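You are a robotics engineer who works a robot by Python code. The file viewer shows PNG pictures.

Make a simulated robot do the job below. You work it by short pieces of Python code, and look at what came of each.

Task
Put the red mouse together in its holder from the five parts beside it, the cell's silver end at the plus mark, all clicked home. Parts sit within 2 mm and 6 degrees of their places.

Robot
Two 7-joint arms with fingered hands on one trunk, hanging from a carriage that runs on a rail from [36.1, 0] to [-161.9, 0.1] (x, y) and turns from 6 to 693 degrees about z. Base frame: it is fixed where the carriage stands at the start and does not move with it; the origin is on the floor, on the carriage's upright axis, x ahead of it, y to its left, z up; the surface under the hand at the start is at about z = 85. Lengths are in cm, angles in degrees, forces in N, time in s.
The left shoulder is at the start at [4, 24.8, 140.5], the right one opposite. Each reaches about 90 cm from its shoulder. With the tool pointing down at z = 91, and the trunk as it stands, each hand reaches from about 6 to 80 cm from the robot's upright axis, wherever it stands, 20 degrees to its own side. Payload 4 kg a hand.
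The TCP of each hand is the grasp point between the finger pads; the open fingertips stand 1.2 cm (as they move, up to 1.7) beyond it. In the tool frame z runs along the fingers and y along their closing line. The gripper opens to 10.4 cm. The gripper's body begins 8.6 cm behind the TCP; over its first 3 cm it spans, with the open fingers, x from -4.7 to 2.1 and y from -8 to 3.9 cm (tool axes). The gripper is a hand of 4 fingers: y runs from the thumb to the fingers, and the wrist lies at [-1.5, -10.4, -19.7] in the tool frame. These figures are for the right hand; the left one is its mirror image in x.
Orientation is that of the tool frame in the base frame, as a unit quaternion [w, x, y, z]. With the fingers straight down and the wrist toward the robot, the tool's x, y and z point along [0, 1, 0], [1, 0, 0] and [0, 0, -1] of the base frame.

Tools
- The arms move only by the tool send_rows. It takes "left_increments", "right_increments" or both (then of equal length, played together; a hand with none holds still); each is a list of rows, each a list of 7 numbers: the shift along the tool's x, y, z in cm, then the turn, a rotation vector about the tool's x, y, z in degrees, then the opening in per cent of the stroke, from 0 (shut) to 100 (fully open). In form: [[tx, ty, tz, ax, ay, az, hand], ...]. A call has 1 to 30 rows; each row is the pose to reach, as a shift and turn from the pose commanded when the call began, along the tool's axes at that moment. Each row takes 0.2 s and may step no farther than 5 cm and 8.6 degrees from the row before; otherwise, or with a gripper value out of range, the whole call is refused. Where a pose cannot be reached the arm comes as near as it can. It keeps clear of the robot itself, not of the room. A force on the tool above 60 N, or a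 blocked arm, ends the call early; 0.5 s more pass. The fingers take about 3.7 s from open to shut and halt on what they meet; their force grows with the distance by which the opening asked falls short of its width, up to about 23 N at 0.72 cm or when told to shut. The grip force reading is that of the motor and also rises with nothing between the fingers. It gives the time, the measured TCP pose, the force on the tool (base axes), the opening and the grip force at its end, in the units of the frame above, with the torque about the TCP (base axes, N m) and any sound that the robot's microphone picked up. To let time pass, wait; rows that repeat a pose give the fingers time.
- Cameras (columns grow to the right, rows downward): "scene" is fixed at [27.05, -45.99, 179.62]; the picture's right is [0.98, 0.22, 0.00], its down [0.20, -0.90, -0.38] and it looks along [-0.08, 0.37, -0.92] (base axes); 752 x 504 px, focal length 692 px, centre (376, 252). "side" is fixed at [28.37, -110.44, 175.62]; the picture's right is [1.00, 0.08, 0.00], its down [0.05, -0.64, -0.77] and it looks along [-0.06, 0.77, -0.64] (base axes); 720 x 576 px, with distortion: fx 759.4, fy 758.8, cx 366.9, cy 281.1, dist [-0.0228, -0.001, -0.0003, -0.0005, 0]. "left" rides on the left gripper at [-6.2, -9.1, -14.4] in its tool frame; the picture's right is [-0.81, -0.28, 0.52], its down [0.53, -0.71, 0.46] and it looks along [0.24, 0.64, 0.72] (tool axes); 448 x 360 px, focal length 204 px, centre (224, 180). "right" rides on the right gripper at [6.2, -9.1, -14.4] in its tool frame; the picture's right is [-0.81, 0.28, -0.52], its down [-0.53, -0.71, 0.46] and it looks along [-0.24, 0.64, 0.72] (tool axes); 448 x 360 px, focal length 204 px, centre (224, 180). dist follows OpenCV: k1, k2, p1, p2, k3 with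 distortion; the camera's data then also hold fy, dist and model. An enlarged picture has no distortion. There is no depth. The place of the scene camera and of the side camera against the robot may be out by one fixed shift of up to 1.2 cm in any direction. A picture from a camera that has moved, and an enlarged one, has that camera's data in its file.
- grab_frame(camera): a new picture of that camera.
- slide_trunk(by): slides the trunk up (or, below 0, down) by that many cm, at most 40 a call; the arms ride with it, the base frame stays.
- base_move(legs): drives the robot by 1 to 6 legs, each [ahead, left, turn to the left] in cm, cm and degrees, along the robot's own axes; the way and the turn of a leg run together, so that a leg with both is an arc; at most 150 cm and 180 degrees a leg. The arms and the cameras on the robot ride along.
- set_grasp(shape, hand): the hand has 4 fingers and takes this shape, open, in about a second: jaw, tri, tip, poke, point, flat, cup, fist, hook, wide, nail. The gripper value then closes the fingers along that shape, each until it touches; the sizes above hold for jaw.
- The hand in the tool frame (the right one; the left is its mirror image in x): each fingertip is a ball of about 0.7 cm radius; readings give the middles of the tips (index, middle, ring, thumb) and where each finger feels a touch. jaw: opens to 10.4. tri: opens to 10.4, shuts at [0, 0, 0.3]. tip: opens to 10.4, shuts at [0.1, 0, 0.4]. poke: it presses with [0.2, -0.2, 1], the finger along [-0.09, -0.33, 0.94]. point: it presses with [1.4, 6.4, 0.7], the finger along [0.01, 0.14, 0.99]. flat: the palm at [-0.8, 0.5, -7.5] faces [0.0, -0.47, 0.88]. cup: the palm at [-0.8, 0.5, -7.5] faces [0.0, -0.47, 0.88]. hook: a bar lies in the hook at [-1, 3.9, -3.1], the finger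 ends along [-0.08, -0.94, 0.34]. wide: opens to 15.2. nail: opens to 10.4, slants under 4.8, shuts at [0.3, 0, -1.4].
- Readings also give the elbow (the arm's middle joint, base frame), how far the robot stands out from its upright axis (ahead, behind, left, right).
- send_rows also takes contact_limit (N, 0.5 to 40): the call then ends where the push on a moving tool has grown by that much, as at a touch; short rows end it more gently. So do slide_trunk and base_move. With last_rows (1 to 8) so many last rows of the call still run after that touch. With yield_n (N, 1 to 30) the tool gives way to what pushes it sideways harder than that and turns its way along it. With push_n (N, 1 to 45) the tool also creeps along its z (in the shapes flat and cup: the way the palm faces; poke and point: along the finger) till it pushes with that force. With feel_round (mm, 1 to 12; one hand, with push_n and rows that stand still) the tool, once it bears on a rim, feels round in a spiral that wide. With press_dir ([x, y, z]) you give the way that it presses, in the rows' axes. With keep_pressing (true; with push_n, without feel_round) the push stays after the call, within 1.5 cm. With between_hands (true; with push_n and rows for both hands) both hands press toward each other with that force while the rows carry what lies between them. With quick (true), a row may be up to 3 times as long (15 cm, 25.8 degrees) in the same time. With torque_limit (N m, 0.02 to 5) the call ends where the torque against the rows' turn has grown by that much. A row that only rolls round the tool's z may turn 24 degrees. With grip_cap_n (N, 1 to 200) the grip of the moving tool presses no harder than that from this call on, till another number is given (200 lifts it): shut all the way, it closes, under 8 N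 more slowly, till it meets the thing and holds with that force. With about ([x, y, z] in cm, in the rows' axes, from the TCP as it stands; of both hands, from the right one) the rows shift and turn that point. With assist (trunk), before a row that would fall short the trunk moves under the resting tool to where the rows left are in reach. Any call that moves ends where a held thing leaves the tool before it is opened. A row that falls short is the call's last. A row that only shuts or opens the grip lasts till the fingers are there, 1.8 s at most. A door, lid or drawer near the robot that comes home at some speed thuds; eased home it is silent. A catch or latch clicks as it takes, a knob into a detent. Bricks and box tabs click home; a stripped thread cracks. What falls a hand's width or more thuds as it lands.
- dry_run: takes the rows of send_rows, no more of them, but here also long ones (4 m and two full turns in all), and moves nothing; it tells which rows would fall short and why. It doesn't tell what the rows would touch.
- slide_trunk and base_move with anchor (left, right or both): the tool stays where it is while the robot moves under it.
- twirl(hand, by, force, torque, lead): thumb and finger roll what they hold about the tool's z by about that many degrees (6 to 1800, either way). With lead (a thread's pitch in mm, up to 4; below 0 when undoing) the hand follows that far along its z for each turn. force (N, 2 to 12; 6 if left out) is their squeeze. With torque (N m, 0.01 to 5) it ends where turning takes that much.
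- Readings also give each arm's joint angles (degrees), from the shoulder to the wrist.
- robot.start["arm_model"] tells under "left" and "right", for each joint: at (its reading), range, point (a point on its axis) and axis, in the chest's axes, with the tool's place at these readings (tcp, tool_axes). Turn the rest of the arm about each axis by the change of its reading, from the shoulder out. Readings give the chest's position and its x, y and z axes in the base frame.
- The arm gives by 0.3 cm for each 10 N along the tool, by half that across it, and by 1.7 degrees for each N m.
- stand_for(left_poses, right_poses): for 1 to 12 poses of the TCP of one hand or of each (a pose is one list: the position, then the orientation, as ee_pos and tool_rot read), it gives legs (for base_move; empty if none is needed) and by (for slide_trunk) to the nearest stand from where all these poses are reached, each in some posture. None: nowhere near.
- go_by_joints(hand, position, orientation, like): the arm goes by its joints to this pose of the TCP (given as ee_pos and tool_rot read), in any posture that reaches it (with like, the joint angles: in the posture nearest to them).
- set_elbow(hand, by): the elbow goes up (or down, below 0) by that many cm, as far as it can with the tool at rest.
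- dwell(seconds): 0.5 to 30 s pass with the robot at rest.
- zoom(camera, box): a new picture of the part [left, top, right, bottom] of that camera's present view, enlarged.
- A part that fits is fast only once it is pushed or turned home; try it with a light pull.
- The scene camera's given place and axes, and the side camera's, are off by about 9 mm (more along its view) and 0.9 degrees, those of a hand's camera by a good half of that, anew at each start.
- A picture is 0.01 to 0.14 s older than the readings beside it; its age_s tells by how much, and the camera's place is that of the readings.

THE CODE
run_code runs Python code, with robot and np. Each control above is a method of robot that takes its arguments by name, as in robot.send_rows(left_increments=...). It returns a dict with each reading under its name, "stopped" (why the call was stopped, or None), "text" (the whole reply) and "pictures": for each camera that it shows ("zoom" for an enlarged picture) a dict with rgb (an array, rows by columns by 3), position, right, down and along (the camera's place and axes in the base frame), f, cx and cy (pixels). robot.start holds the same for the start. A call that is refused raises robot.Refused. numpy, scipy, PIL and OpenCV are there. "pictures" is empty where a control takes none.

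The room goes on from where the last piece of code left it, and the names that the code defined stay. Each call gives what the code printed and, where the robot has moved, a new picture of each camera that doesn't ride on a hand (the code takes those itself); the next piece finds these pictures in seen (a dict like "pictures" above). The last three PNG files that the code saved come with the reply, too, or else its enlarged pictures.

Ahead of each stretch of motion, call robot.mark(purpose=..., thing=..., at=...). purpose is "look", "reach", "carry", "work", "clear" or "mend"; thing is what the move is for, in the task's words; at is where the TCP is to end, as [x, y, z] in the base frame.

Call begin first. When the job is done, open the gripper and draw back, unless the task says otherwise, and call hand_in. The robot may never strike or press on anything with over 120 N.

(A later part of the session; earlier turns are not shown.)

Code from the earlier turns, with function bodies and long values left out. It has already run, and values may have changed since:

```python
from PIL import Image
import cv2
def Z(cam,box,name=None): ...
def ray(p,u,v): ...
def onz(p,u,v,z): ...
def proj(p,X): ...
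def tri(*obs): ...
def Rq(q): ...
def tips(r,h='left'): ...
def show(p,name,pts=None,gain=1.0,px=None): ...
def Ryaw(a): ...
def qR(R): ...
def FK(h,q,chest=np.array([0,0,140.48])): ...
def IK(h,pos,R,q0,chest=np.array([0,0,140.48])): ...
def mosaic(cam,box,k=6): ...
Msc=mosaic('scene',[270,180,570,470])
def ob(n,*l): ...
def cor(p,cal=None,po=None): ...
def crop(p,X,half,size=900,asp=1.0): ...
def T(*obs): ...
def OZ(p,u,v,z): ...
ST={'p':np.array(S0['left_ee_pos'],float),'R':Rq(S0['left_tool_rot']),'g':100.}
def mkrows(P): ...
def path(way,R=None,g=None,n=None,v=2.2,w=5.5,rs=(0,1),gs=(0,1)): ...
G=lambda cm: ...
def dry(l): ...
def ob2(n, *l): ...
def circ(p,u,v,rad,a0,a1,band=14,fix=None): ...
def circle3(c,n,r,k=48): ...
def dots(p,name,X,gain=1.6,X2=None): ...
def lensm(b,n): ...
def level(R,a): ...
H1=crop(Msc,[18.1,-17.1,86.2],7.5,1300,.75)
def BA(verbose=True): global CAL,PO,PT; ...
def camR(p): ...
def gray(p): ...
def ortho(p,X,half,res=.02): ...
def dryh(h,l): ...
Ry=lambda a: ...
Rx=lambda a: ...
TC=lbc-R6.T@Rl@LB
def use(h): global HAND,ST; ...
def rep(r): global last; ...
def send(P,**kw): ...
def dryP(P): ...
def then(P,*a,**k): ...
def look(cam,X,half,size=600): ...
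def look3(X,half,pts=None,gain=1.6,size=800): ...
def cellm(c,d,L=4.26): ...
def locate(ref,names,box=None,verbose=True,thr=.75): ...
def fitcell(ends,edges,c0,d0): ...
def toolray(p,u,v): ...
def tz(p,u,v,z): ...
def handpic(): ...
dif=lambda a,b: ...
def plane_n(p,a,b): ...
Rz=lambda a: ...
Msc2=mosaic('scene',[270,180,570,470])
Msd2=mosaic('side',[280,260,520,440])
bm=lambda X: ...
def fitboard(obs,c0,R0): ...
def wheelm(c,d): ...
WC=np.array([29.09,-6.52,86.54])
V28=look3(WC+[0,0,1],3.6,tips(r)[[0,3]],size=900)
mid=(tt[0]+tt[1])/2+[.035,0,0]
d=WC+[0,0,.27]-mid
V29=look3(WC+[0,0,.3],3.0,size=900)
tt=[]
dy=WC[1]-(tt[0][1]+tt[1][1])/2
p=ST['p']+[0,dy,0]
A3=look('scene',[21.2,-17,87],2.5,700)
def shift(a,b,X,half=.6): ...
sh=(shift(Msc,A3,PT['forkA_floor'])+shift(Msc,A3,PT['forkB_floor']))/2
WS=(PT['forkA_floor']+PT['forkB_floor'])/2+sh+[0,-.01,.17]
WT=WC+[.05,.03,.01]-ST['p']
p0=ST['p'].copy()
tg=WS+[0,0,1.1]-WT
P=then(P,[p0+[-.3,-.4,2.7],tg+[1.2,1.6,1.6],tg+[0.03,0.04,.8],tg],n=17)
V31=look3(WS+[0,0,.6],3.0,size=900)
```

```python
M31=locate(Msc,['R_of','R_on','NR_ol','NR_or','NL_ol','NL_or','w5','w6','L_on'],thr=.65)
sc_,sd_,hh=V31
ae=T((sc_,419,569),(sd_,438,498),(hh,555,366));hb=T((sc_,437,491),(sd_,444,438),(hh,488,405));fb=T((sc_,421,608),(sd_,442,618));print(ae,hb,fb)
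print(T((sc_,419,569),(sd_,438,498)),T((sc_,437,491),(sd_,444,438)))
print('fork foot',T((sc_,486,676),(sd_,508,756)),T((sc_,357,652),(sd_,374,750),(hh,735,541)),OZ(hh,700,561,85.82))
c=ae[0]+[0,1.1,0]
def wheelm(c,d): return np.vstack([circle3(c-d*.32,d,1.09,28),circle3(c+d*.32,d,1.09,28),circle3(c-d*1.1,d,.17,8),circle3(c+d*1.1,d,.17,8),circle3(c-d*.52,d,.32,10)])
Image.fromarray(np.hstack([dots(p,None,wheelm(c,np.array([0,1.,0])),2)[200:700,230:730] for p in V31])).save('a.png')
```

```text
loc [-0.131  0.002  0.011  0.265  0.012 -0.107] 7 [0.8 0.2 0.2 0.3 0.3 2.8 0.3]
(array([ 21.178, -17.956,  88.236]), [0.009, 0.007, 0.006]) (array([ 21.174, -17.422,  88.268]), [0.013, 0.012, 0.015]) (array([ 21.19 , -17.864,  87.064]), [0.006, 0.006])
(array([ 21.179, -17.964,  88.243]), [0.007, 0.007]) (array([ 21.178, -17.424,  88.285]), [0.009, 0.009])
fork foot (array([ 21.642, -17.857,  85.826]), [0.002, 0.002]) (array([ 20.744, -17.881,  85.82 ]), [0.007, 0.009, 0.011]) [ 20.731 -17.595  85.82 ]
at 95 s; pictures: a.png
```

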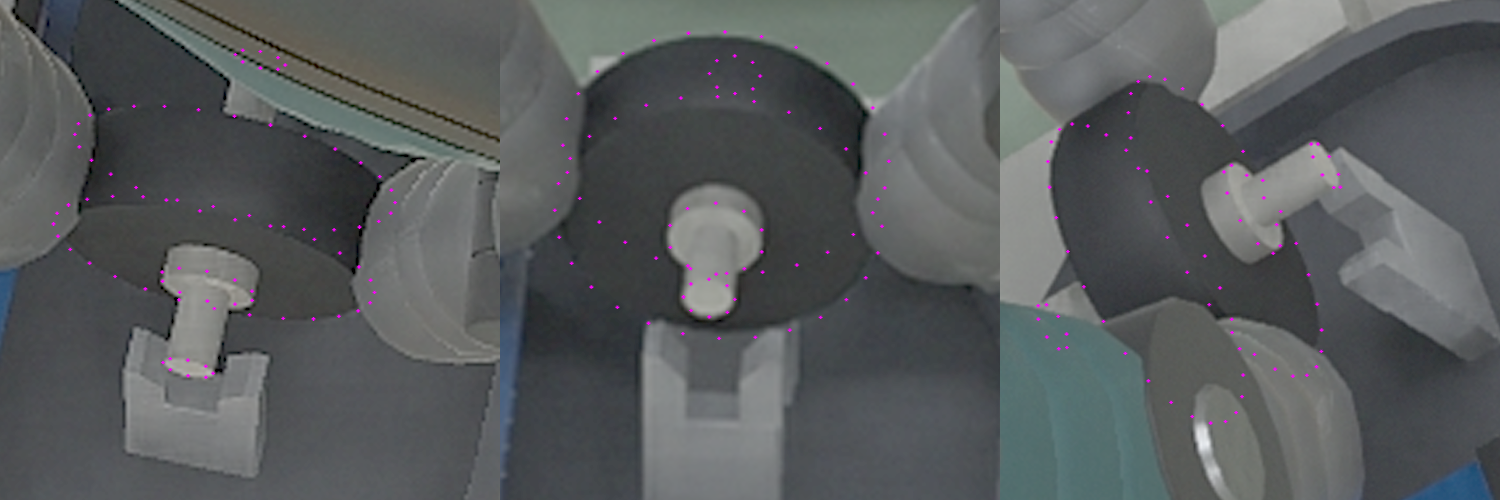

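```python
p0=ST['p']+[.01,-.11,0];R=ST['R']
r=send([(p0-[0,0,d],R,0) for d in(.1,.3,.5,.7,.85,1.0,1.15,1.3)],contact_limit=5)
V32=look3(WS+[0,0,.2],3.0,size=900)
```

```text
t 97.5 | pos [21.27, -17.09, 88.11] cmd [ 21.26 -17.1   88.11] rot err [-0.24  0.4   0.24] F [-0.4, 0.5, 2.6] M [-0.01, 0.02, 0.04] w 1.63 gf 4.8
    left_fingertips: [[-0.03, 1.53, 0.44], [0.89, -0.32, -5.52], [2.47, -0.41, -6.42], [-0.06, -1.75, 0.33]] | left_touch: [[-0.05, 1.07, 0.36], -, -, [-0.04, -1.13, 0.3]] | left_joint angles: [6.7, -3.8, -85.4, 89.6, -30.2, -90.6, 84.6] | left_elbow: [7.95, 19.41, 108.33] | left joints allow a turn about the tool's z of: [200.0, -10.0] | chest position: [0.03, 0.0, 140.56] | stopped in row 8 (left hand): the force on the tool changed by as much as was asked; the commanded pose now lies on the row's line, as far along as the tool got
at 98 s; pictures: scene, side, a.png, b.png, c.png
```

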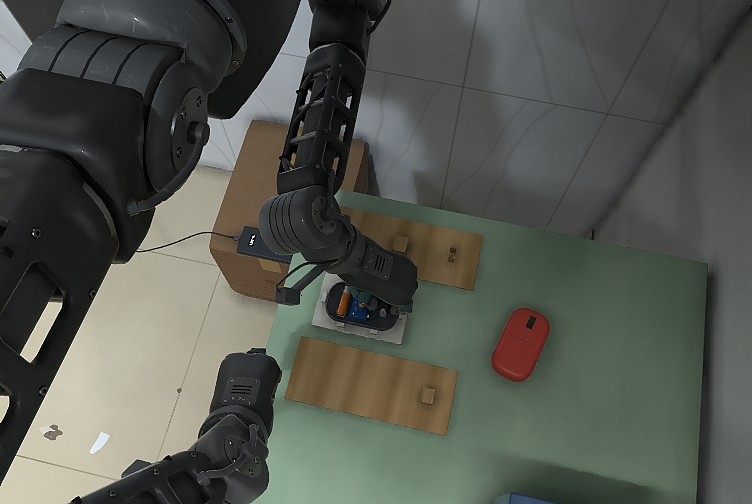

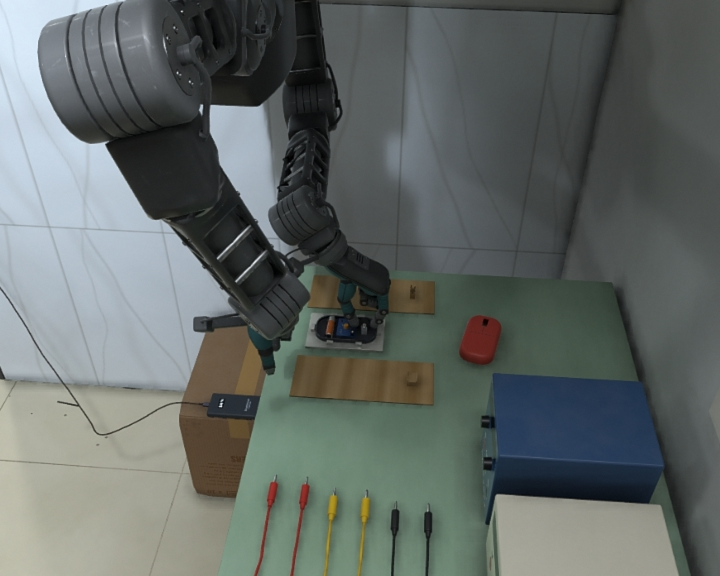

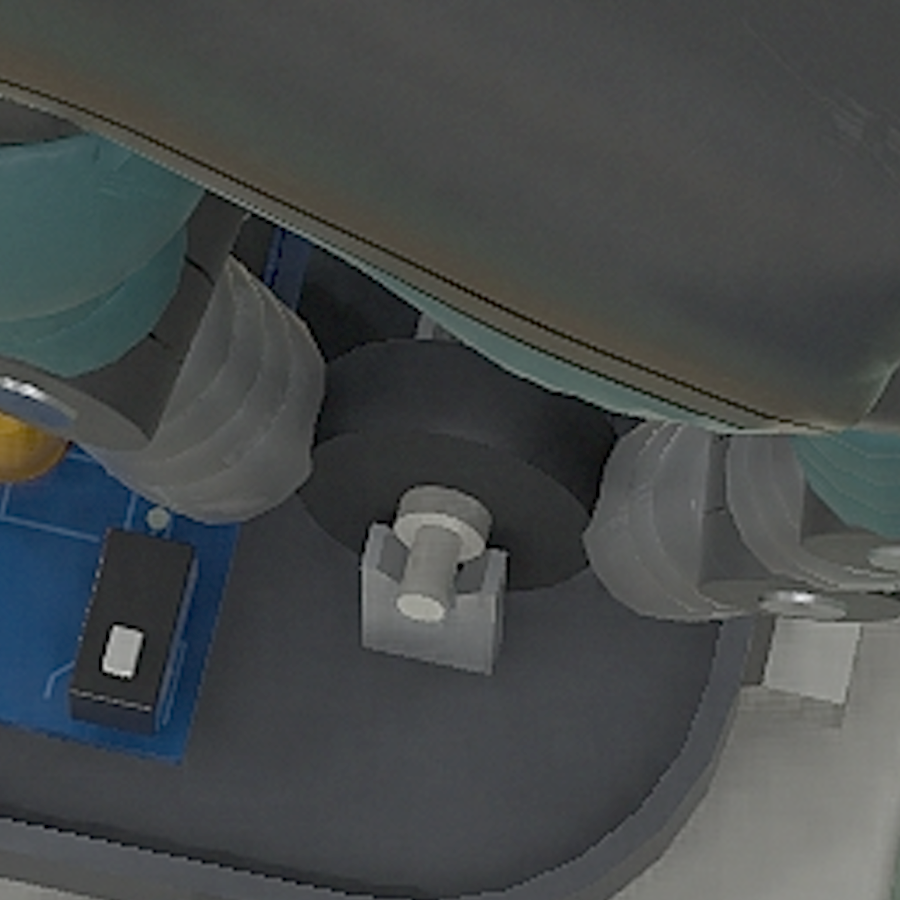

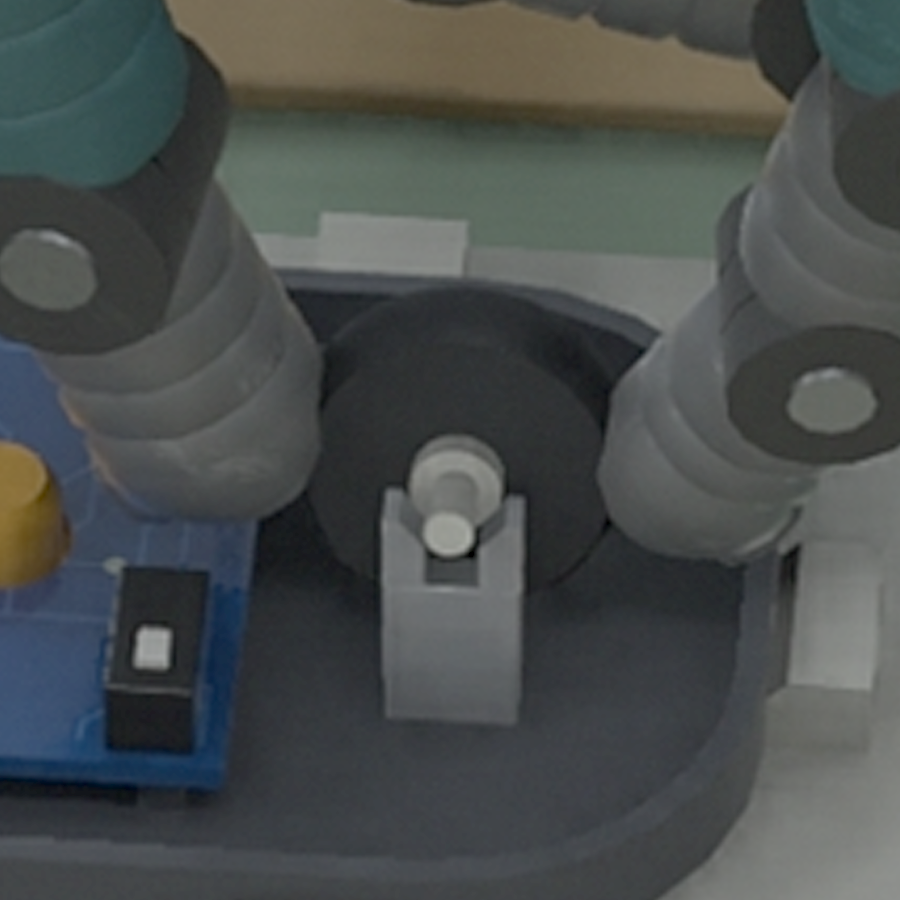

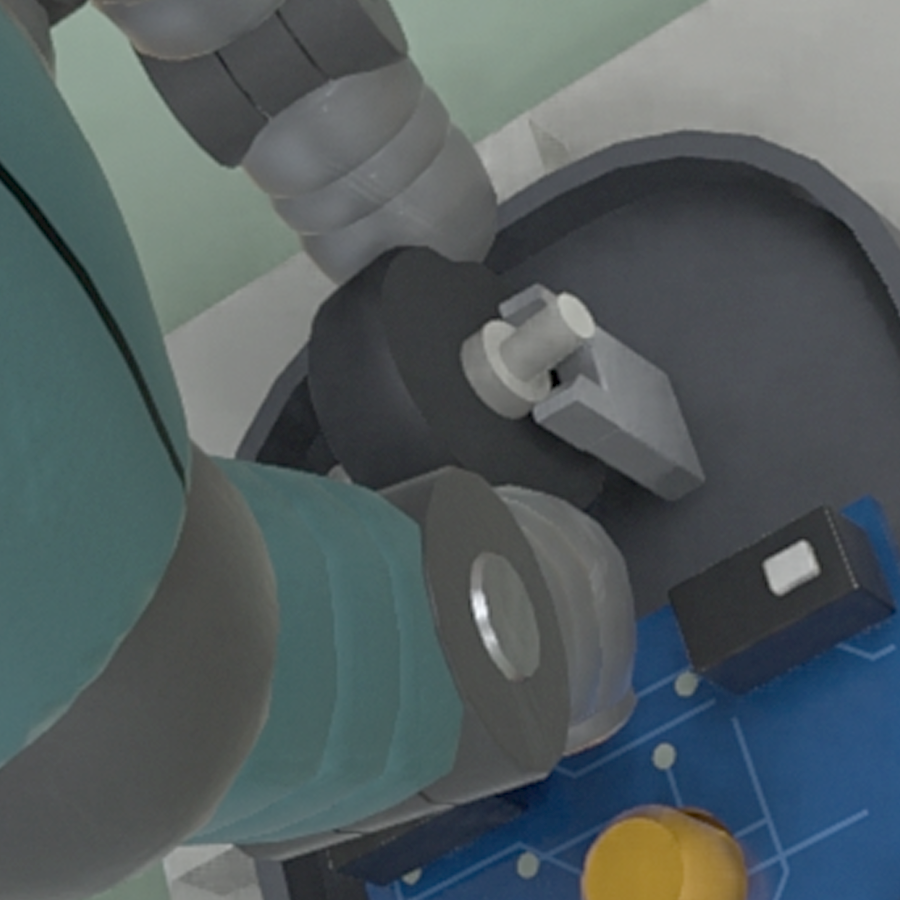

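```python
NW=['R_of','R_on','NR_ol','NR_or','NL_ol','NL_or','w5','w6','L_on']
M32=locate(M31,NW,thr=.75)
sc_,sd_,hh=V32
ae=T((sc_,421,607),(sd_,448,534),(hh,575,316));hb=T((sc_,439,538),(sd_,455,490),(hh,517,362));fb=T((sc_,492,673),(sd_,517,724),(hh,705,479));fb2=T((sc_,363,647),(sd_,385,717))
print(ae,hb,fb2,T((sc_,492,673),(sd_,517,724)),T((sc_,363,647),(sd_,385,717),(hh,705,479)))
d=hb[0]-ae[0];print(np.linalg.norm(d));d/=np.linalg.norm(d);c=ae[0]+1.09*d;print(c,d)
Image.fromarray(np.hstack([dots(p,None,wheelm(c,d),2.2)[200:700,230:730] for p in V32])).save('a.png')
show(crop(hh,ae[0]+[0,.4,-.1],1.0,700),'b.png',None,1.8)
```

```text
loc [-0.037  0.133  0.08   0.063 -0.033 -0.082] 7 [0.4 0.4 0.3 0.1 0.2 0.4 0.3]
(array([ 21.254, -18.182,  87.736]), [0.004, 0.004, 0.005]) (array([ 21.256, -17.651,  87.627]), [0.006, 0.008, 0.005]) (array([ 20.818, -17.962,  85.82 ]), [0.008, 0.008]) (array([ 21.702, -17.944,  85.808]), [0.006, 0.006]) (array([ 20.818, -17.964,  85.824]), [0.009, 0.008, 0.001])
0.5415404000842913
[ 21.257 -17.114  87.518] [ 0.003  0.98  -0.2  ]
at 98 s; pictures: a.png, b.png
```

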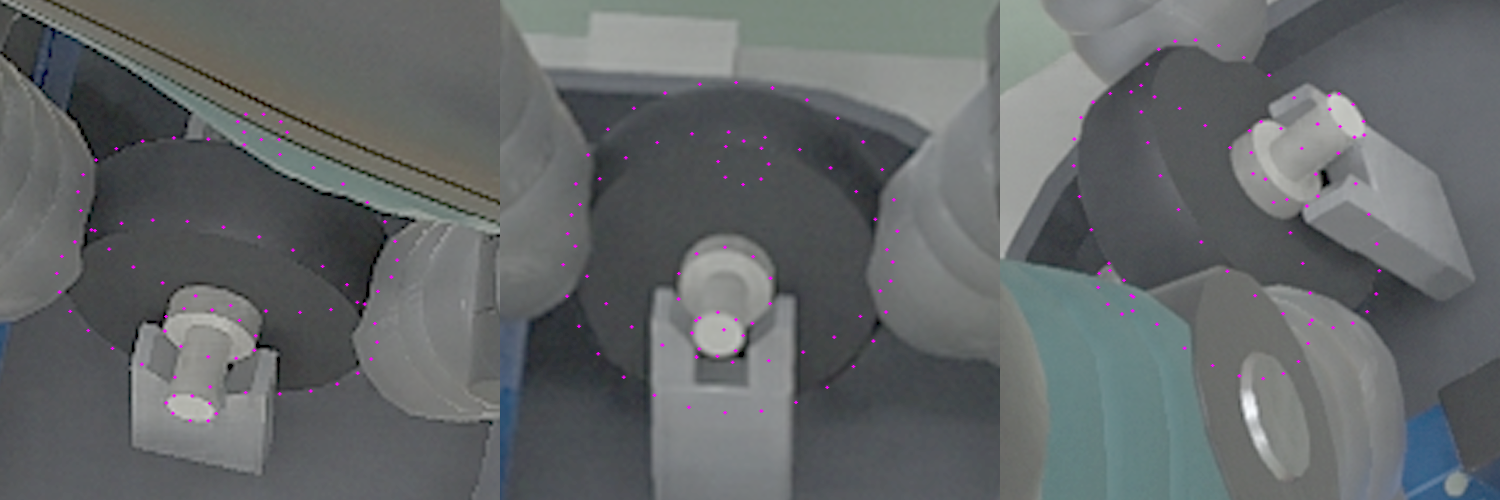

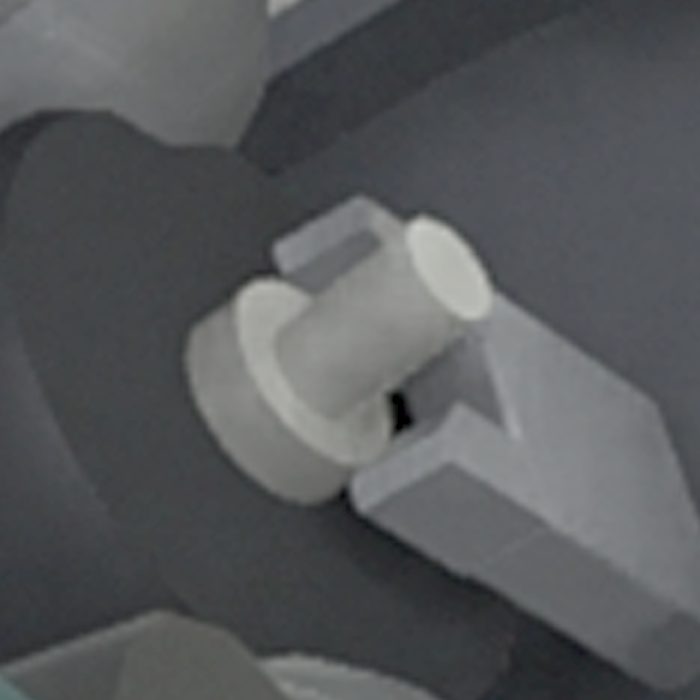

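```python
robot.mark(purpose='work',thing='wheel',at=[21.24,-16.95,87.8])
p0=ST['p'].copy();R=ST['R']
r=send([(p0+d,R,0) for d in np.array([[-.01,.07,.1],[-.02,.15,.1],[-.02,.15,-.03],[-.02,.15,-.18],[-.02,.14,-.33],[-.02,.13,-.48],[-.02,.13,-.6]])],contact_limit=6)
V33=look3(WS+[0,0,.2],3.0,size=900)
```

```text
t 99.6 | pos [21.09, -17.05, 87.66] cmd [ 21.24 -16.97  87.66] rot err [-0.24  0.4   0.24] F [0.0, 1.3, 2.6] M [0.0, 0.03, 0.0] w 1.67 gf 5.4
    left_fingertips: [[-0.03, 1.53, 0.44], [0.89, -0.32, -5.52], [2.47, -0.41, -6.42], [-0.06, -1.75, 0.33]] | left_touch: [[-0.01, 1.08, 0.39], -, -, [-0.07, -1.08, 0.29]] | left_joint angles: [6.5, -3.8, -85.3, 89.1, -30.4, -90.1, 84.8] | left_elbow: [7.69, 19.55, 108.43] | left joints allow a turn about the tool's z of: [200.0, -10.0] | chest position: [0.04, 0.0, 140.55] | stopped in row 7 (left hand): the force on the tool changed by as much as was asked; the commanded pose now lies on the row's line, as far along as the tool got
at 100 s; pictures: scene, side, a.png, b.png, c.png
```

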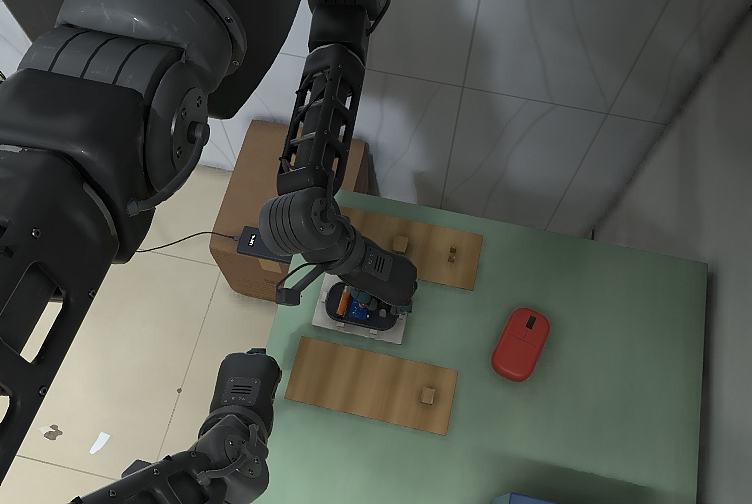

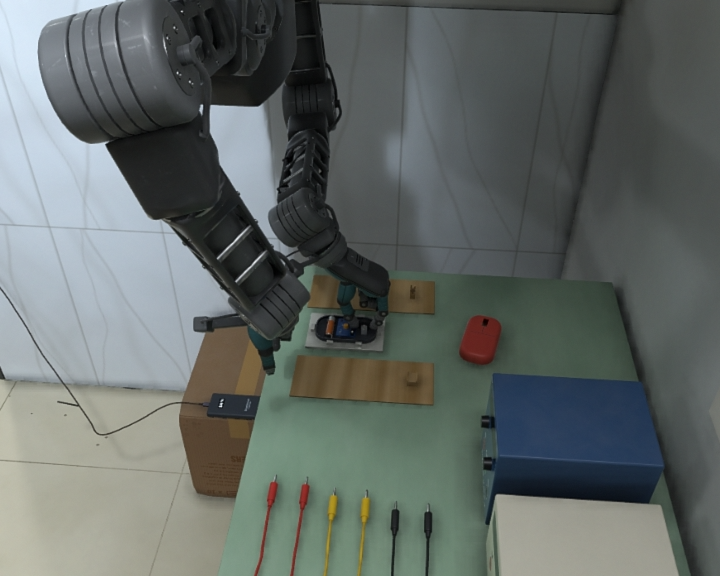

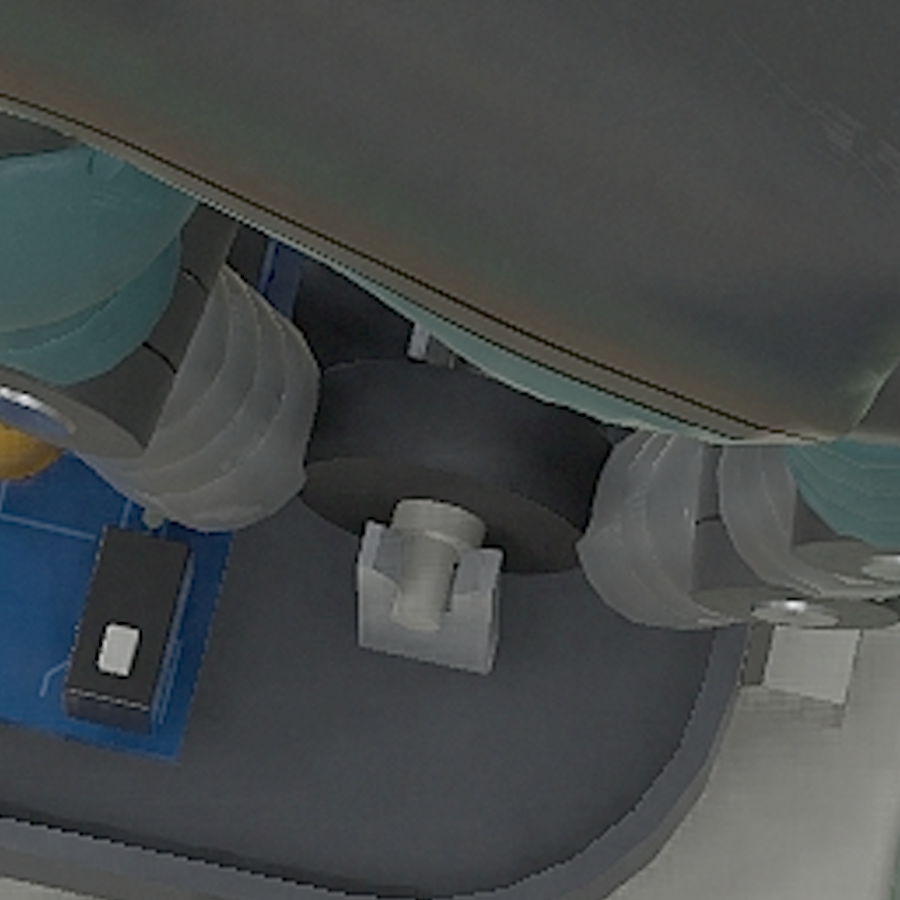

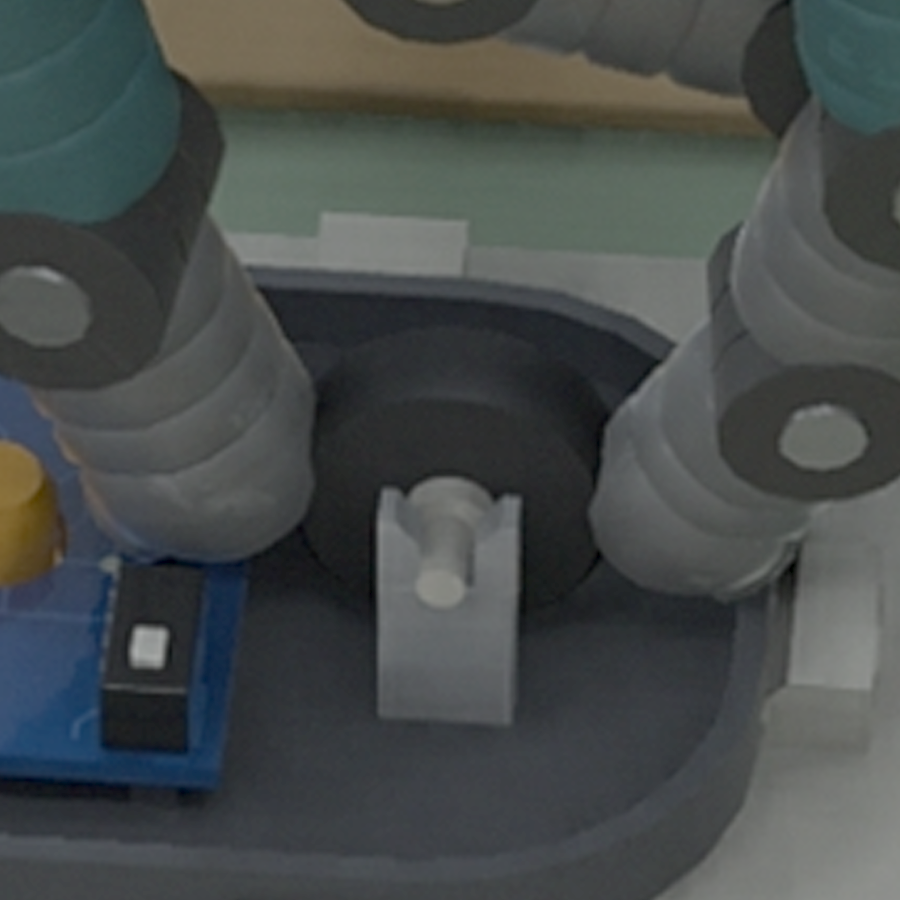

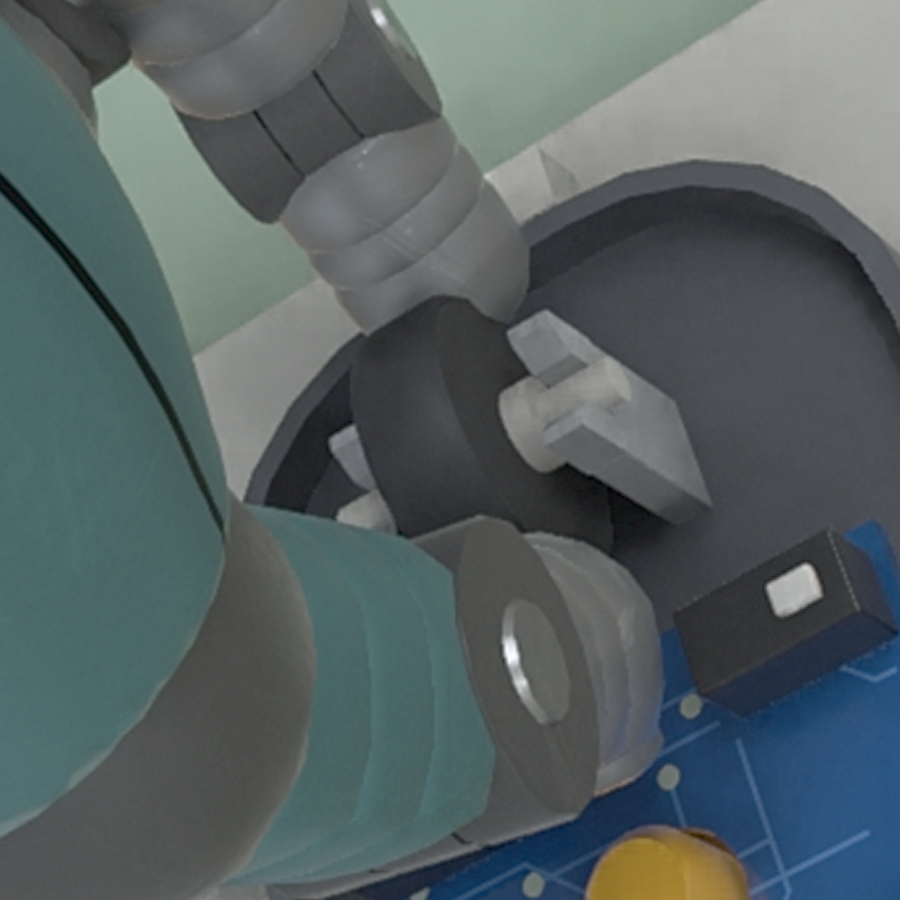

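```python
M33=locate(M31,NW,thr=.75)
sc_,sd_,hh=V33
print(T((sc_,416,620),(sd_,440,587),(hh,616,381)),'far end',OZ(hh,349,527,87.2))
p0=ST['p'].copy();R=ST['R']
r=send([(p0-[0,0,d],R,0) for d in(0,.12,.24,.36,.48,.6,.7)],contact_limit=12,grip_cap_n=10)
V34=look3(WS+[0,0,.2],3.0,size=900)
```

```text
loc [-0.075 -0.037 -0.114  0.101 -0.05  -0.105] 8 [0.6 0.4 0.4 0.  0.2 0.3 0.3 0.1]
(array([ 21.199, -18.103,  87.167]), [0.004, 0.004, 0.003]) far end [ 21.252 -15.92   87.2  ]
t 101.8 | pos [21.27, -17.11, 87.8] cmd [ 21.24 -16.97  87.8 ] rot err [-0.57  0.41  0.16] F [0.2, 0.3, 4.4] M [-0.01, 0.0, -0.02] w 1.76 gf 10.4
    left_fingertips: [[-0.03, 1.53, 0.44], [0.86, -0.18, -5.69], [2.56, -0.43, -6.46], [-0.05, -1.65, 0.18]] | left_touch: [[-0.15, 1.09, 0.39], -, -, [0.04, -1.05, 0.3]] | left_joint angles: [6.3, -3.6, -85.1, 89.2, -30.5, -89.7, 84.8] | left_elbow: [7.57, 19.39, 108.51] | left joints allow a turn about the tool's z of: [200.0, -10.0] | chest position: [0.03, 0.01, 140.55] | stopped in row 7 (left hand): the force on the tool changed by as much as was asked; the commanded pose now lies on the row's line, as far along as the tool got
at 102 s; pictures: scene, side, a.png, b.png, c.png
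```

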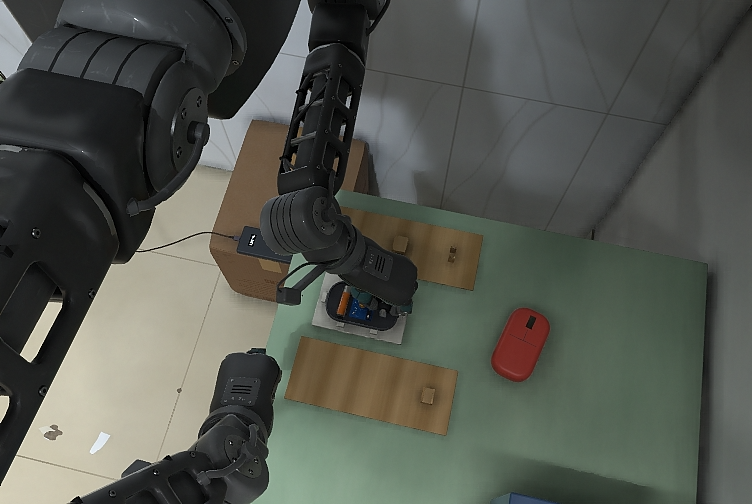

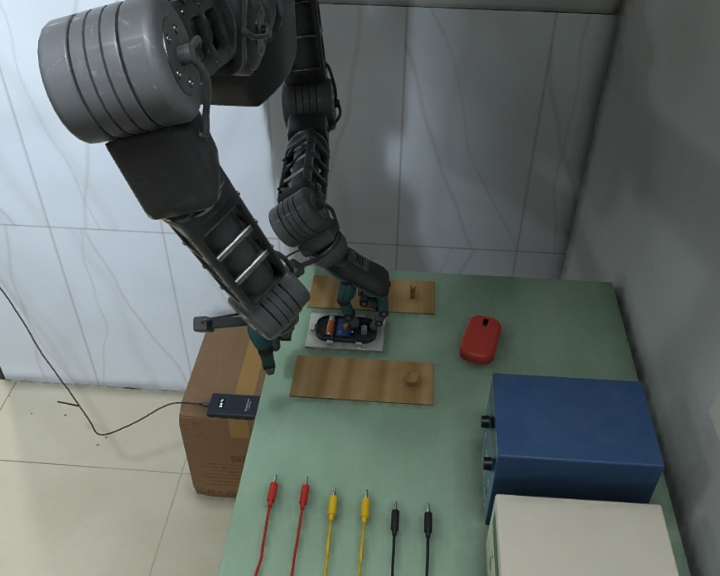

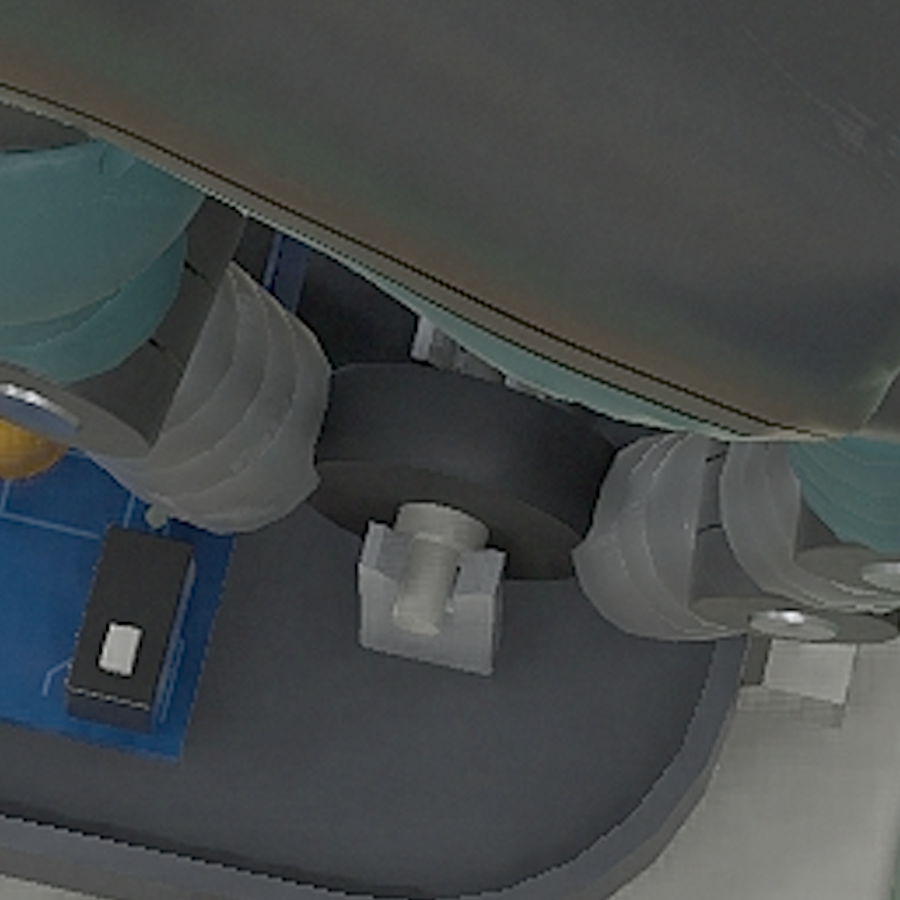

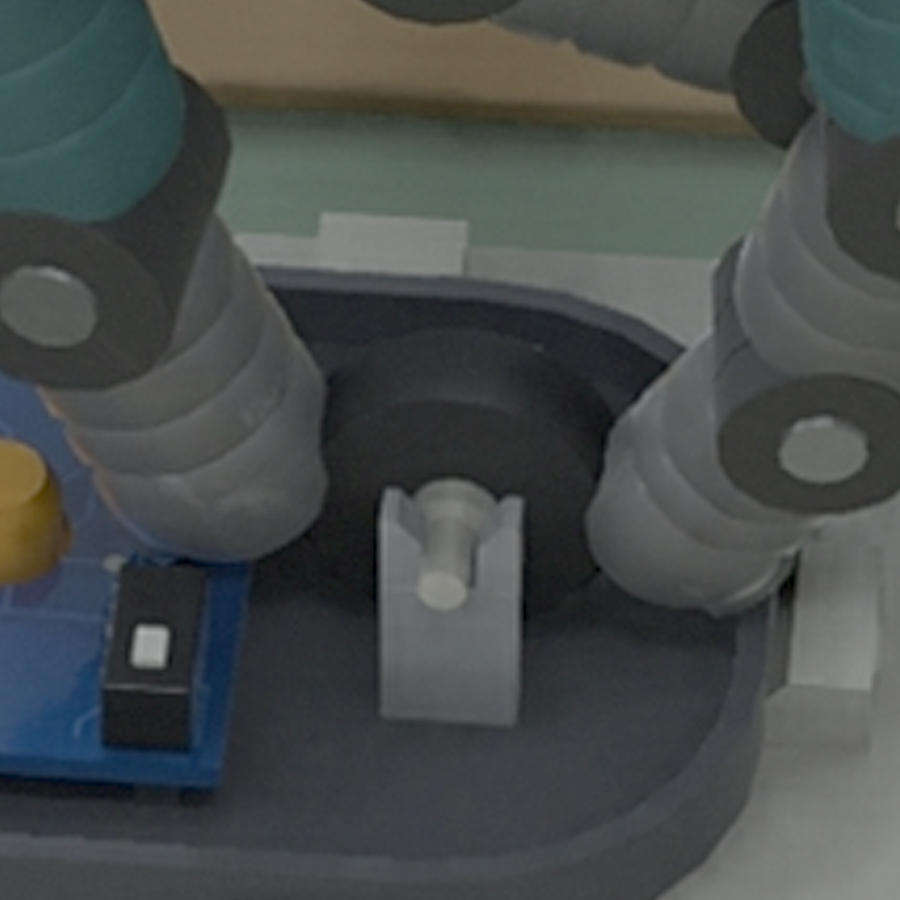

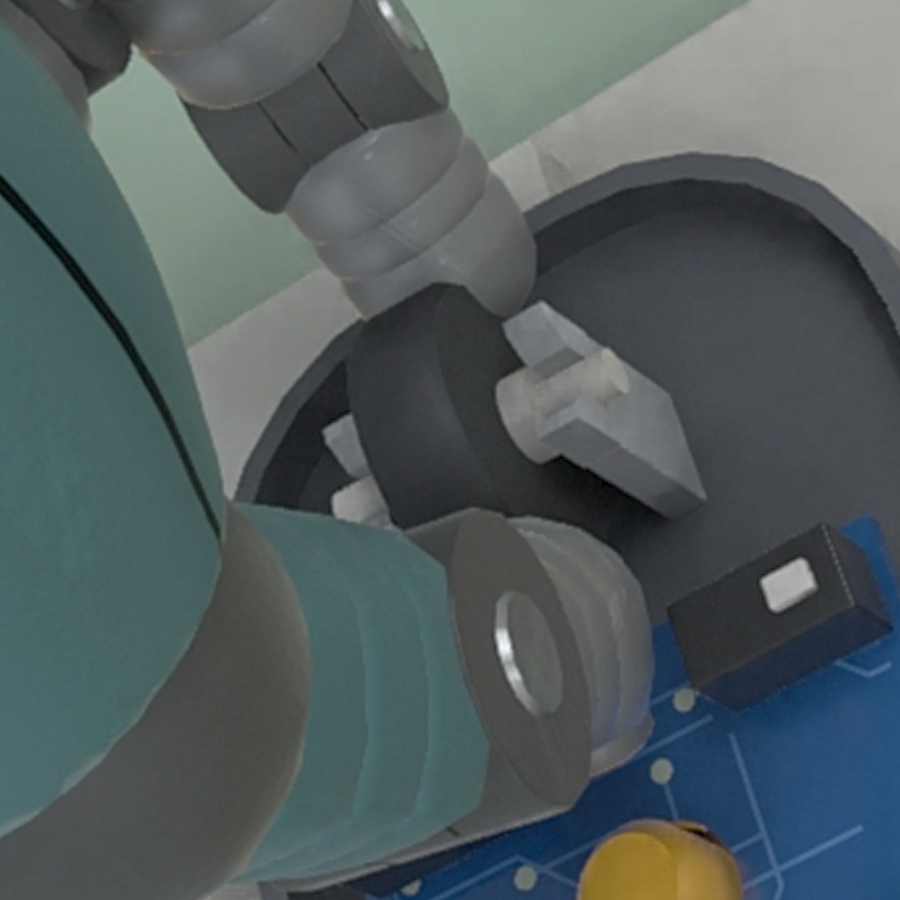

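```python
def rrect(L,W,r,z,k=8):
    P=[]
    for (sx,sy,a0) in[(1,1,0),(-1,1,90),(-1,-1,180),(1,-1,270)]:
        for a in np.radians(np.linspace(a0,a0+90,k)): P.append([sx*(L/2-r)+r*np.cos(a),sy*(W/2-r)+r*np.sin(a),z])
    for t in np.linspace(-(L/2-r),L/2-r,12): P+=[[t,W/2,z],[t,-W/2,z]]
    return np.array(P)
SY=76.03;SC=np.array([40.88,-17.54,84.88]);RSH=Rz(SY)
S1=crop(Msc2,SC+[0,0,1],6.5,900);S2=crop(Msd2,SC+[0,0,1],6.5,900)
mdl=lambda z,L=10.4,W=6.1,r=2.3:SC+rrect(L,W,r,z)@RSH.T
dots(S1,'a.png',mdl(0),X2=mdl(1.1));dots(S2,'b.png',mdl(0),X2=mdl(1.1))
dots(H1,'c.png',np.array([18.12,-17,86.37])+rrect(10.4,6.1,2.3,0))
print([ (RSH.T@(PT[n]-SC)).round(2) for n in ['shT','shL','shR','sl1','sl2','sl3']])
```

```text
[array([0.21, 0.01, 2.14]), array([0.19, 2.12, 2.14]), array([ 0.19, -2.09,  2.14]), array([4.05, 0.45, 2.11]), array([ 4.05, -0.45,  2.14]), array([2.15, 0.45, 2.11])]
at 102 s; pictures: a.png, b.png, c.png
```

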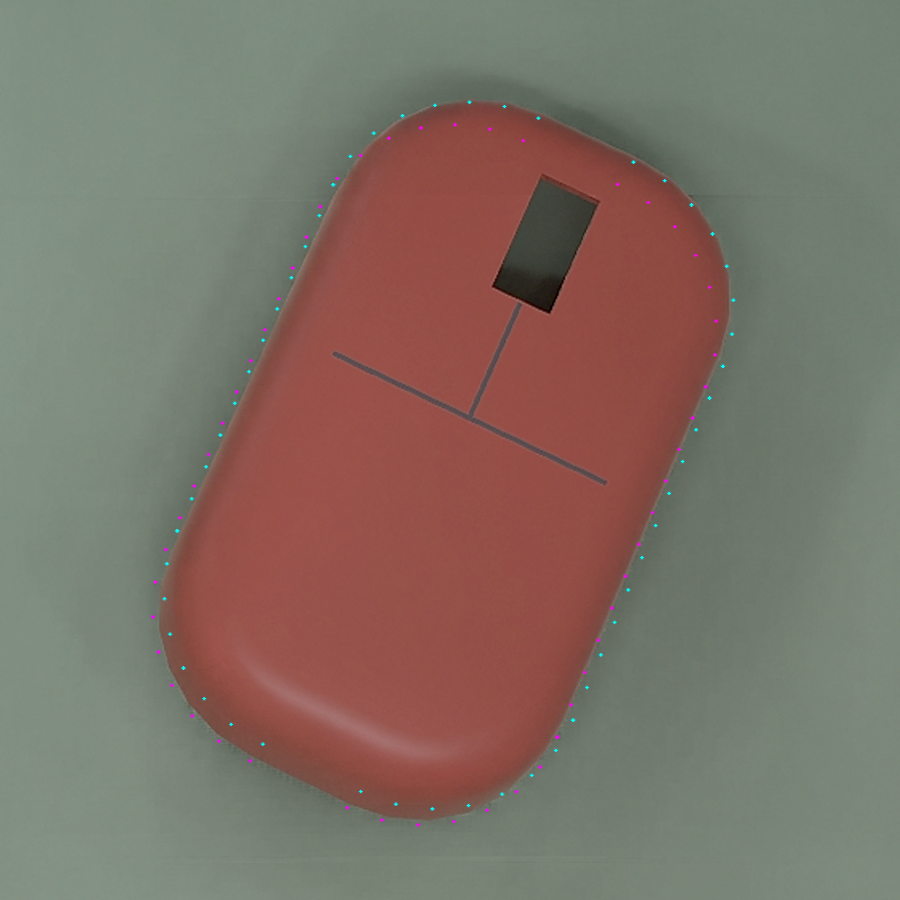

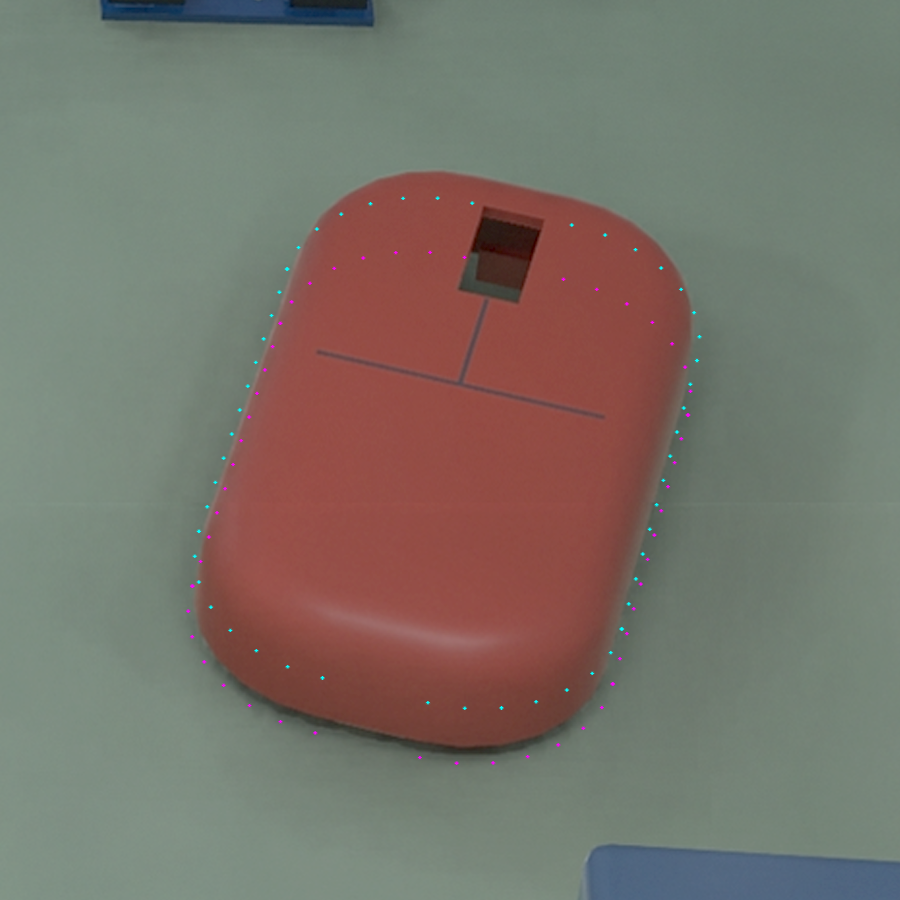

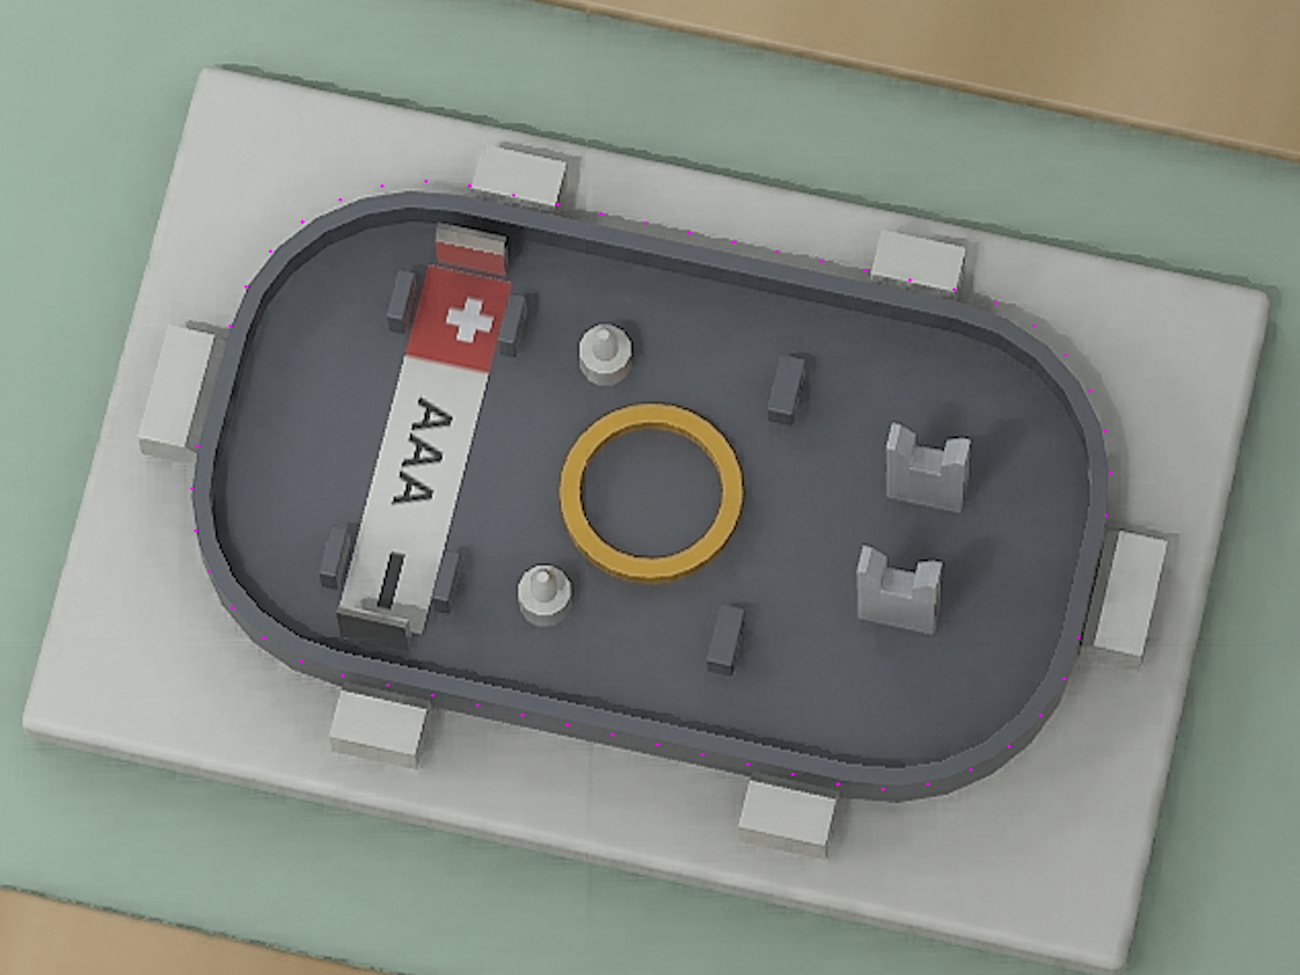

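```python
M34=locate(M31,NW,thr=.75);o,R=camR(M34);print(o+R@TC);ST['p']=o+R@TC-[0,0,.12]
p0=ST['p'].copy();R=ST['R']
robot.mark(purpose='clear',thing='wheel',at=[23,-17,91.2])
P=[(p0+[0,0,.1],R,G(2.6)),(p0+[0,0,.1],R,G(2.6)),(p0+[0,0,.2],R,G(2.6)),(p0+[0,0,.35],R,G(2.8)),(p0+[0,0,.7],R,G(3.2))]
P=then(P,[p0+[.2,0,2.2],[23,-17,91.2]],g=G(5.5),n=5)
r=send(P)
Rs=Ryaw(SY-90);tg=np.array([SC[0],SC[1],88.0])+Rs@[0,.08,0]
robot.mark(purpose='reach',thing='red shell',at=[float(tg[0]),float(tg[1]),86.3])
rep(robot.set_grasp(shape='tri',hand='left'));ST['g']=100.
P=path([tg+[-2,0,2.6],tg],Rs,G(7.3),n=12,gs=(0,.7));dryP(P)
r=send(P);print(tips(r))
V35=look3(SC+[0,0,2],6,tips(r)[[0,1,3]],size=1000)
```

```text
loc [-0.061  0.016 -0.071  0.13  -0.036 -0.284] 8 [0.2 0.3 0.3 0.2 0.2 0.2 0.3 0.4]
[ 21.208 -17.005  87.737]
t 104.9 | pos [23.12, -16.89, 91.17] cmd [ 23.  -17.   91.2] rot err [-0.57  0.41 -0.  ] F [0.7, 0.9, 0.6] M [0.0, 0.01, 0.0] w 5.33 gf 0.0
    left_fingertips: [[-0.02, 3.38, 0.4], [0.91, -0.4, -4.77], [2.48, -0.7, -5.63], [-0.06, -3.45, 0.27]] | left_joint angles: [10.5, -3.4, -85.3, 94.1, -26.4, -94.4, 82.8] | left_elbow: [10.19, 19.98, 108.7] | left joints allow a turn about the tool's z of: [210.0, -10.0] | chest position: [0.03, 0.0, 140.59]
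t 105.8 | pos [23.08, -16.93, 91.13] cmd [ 23.  -17.   91.2] rot err [-0.49  0.32  0.16] F [0.4, -0.3, -0.8] M [0.0, 0.0, -0.01] w 10.05 gf 0.1
    left_fingertips: [[-0.76, 5.9, 0.24], [0.85, 5.44, 0.37], [2.48, -0.7, -5.63], [-0.05, -6.06, 0.13]] | left_joint angles: [10.5, -3.5, -85.4, 94.0, -26.5, -94.4, 82.9] | left_elbow: [10.19, 19.98, 108.7] | chest position: [0.03, 0.0, 140.59]
every row is in reach
t 108.7 | pos [40.83, -17.48, 88.06] cmd [ 40.96 -17.56  88.  ] rot err [-0.05  0.25  0.16] F [-0.4, 0.8, 0.9] M [-0.02, 0.01, 0.02] w 7.56 gf 0.0
    left_fingertips: [[-0.98, 4.37, 0.4], [0.93, 4.28, 0.37], [2.58, -0.64, -5.54], [-0.01, -4.4, 0.3]] | left_joint angles: [38.3, -2.6, -88.2, 75.4, 2.6, -69.9, 76.6] | left_elbow: [23.97, 20.54, 115.0] | left joints allow a turn about the tool's z of: [70.0, -30.0] | chest position: [0.03, 0.0, 140.58]
[[ 44.838 -19.475  87.644]
 [ 45.207 -17.599  87.671]
 [ 40.849 -14.817  93.598]
 [ 36.553 -16.44   87.778]]
at 109 s; pictures: scene, side, a.png, b.png, c.png
```

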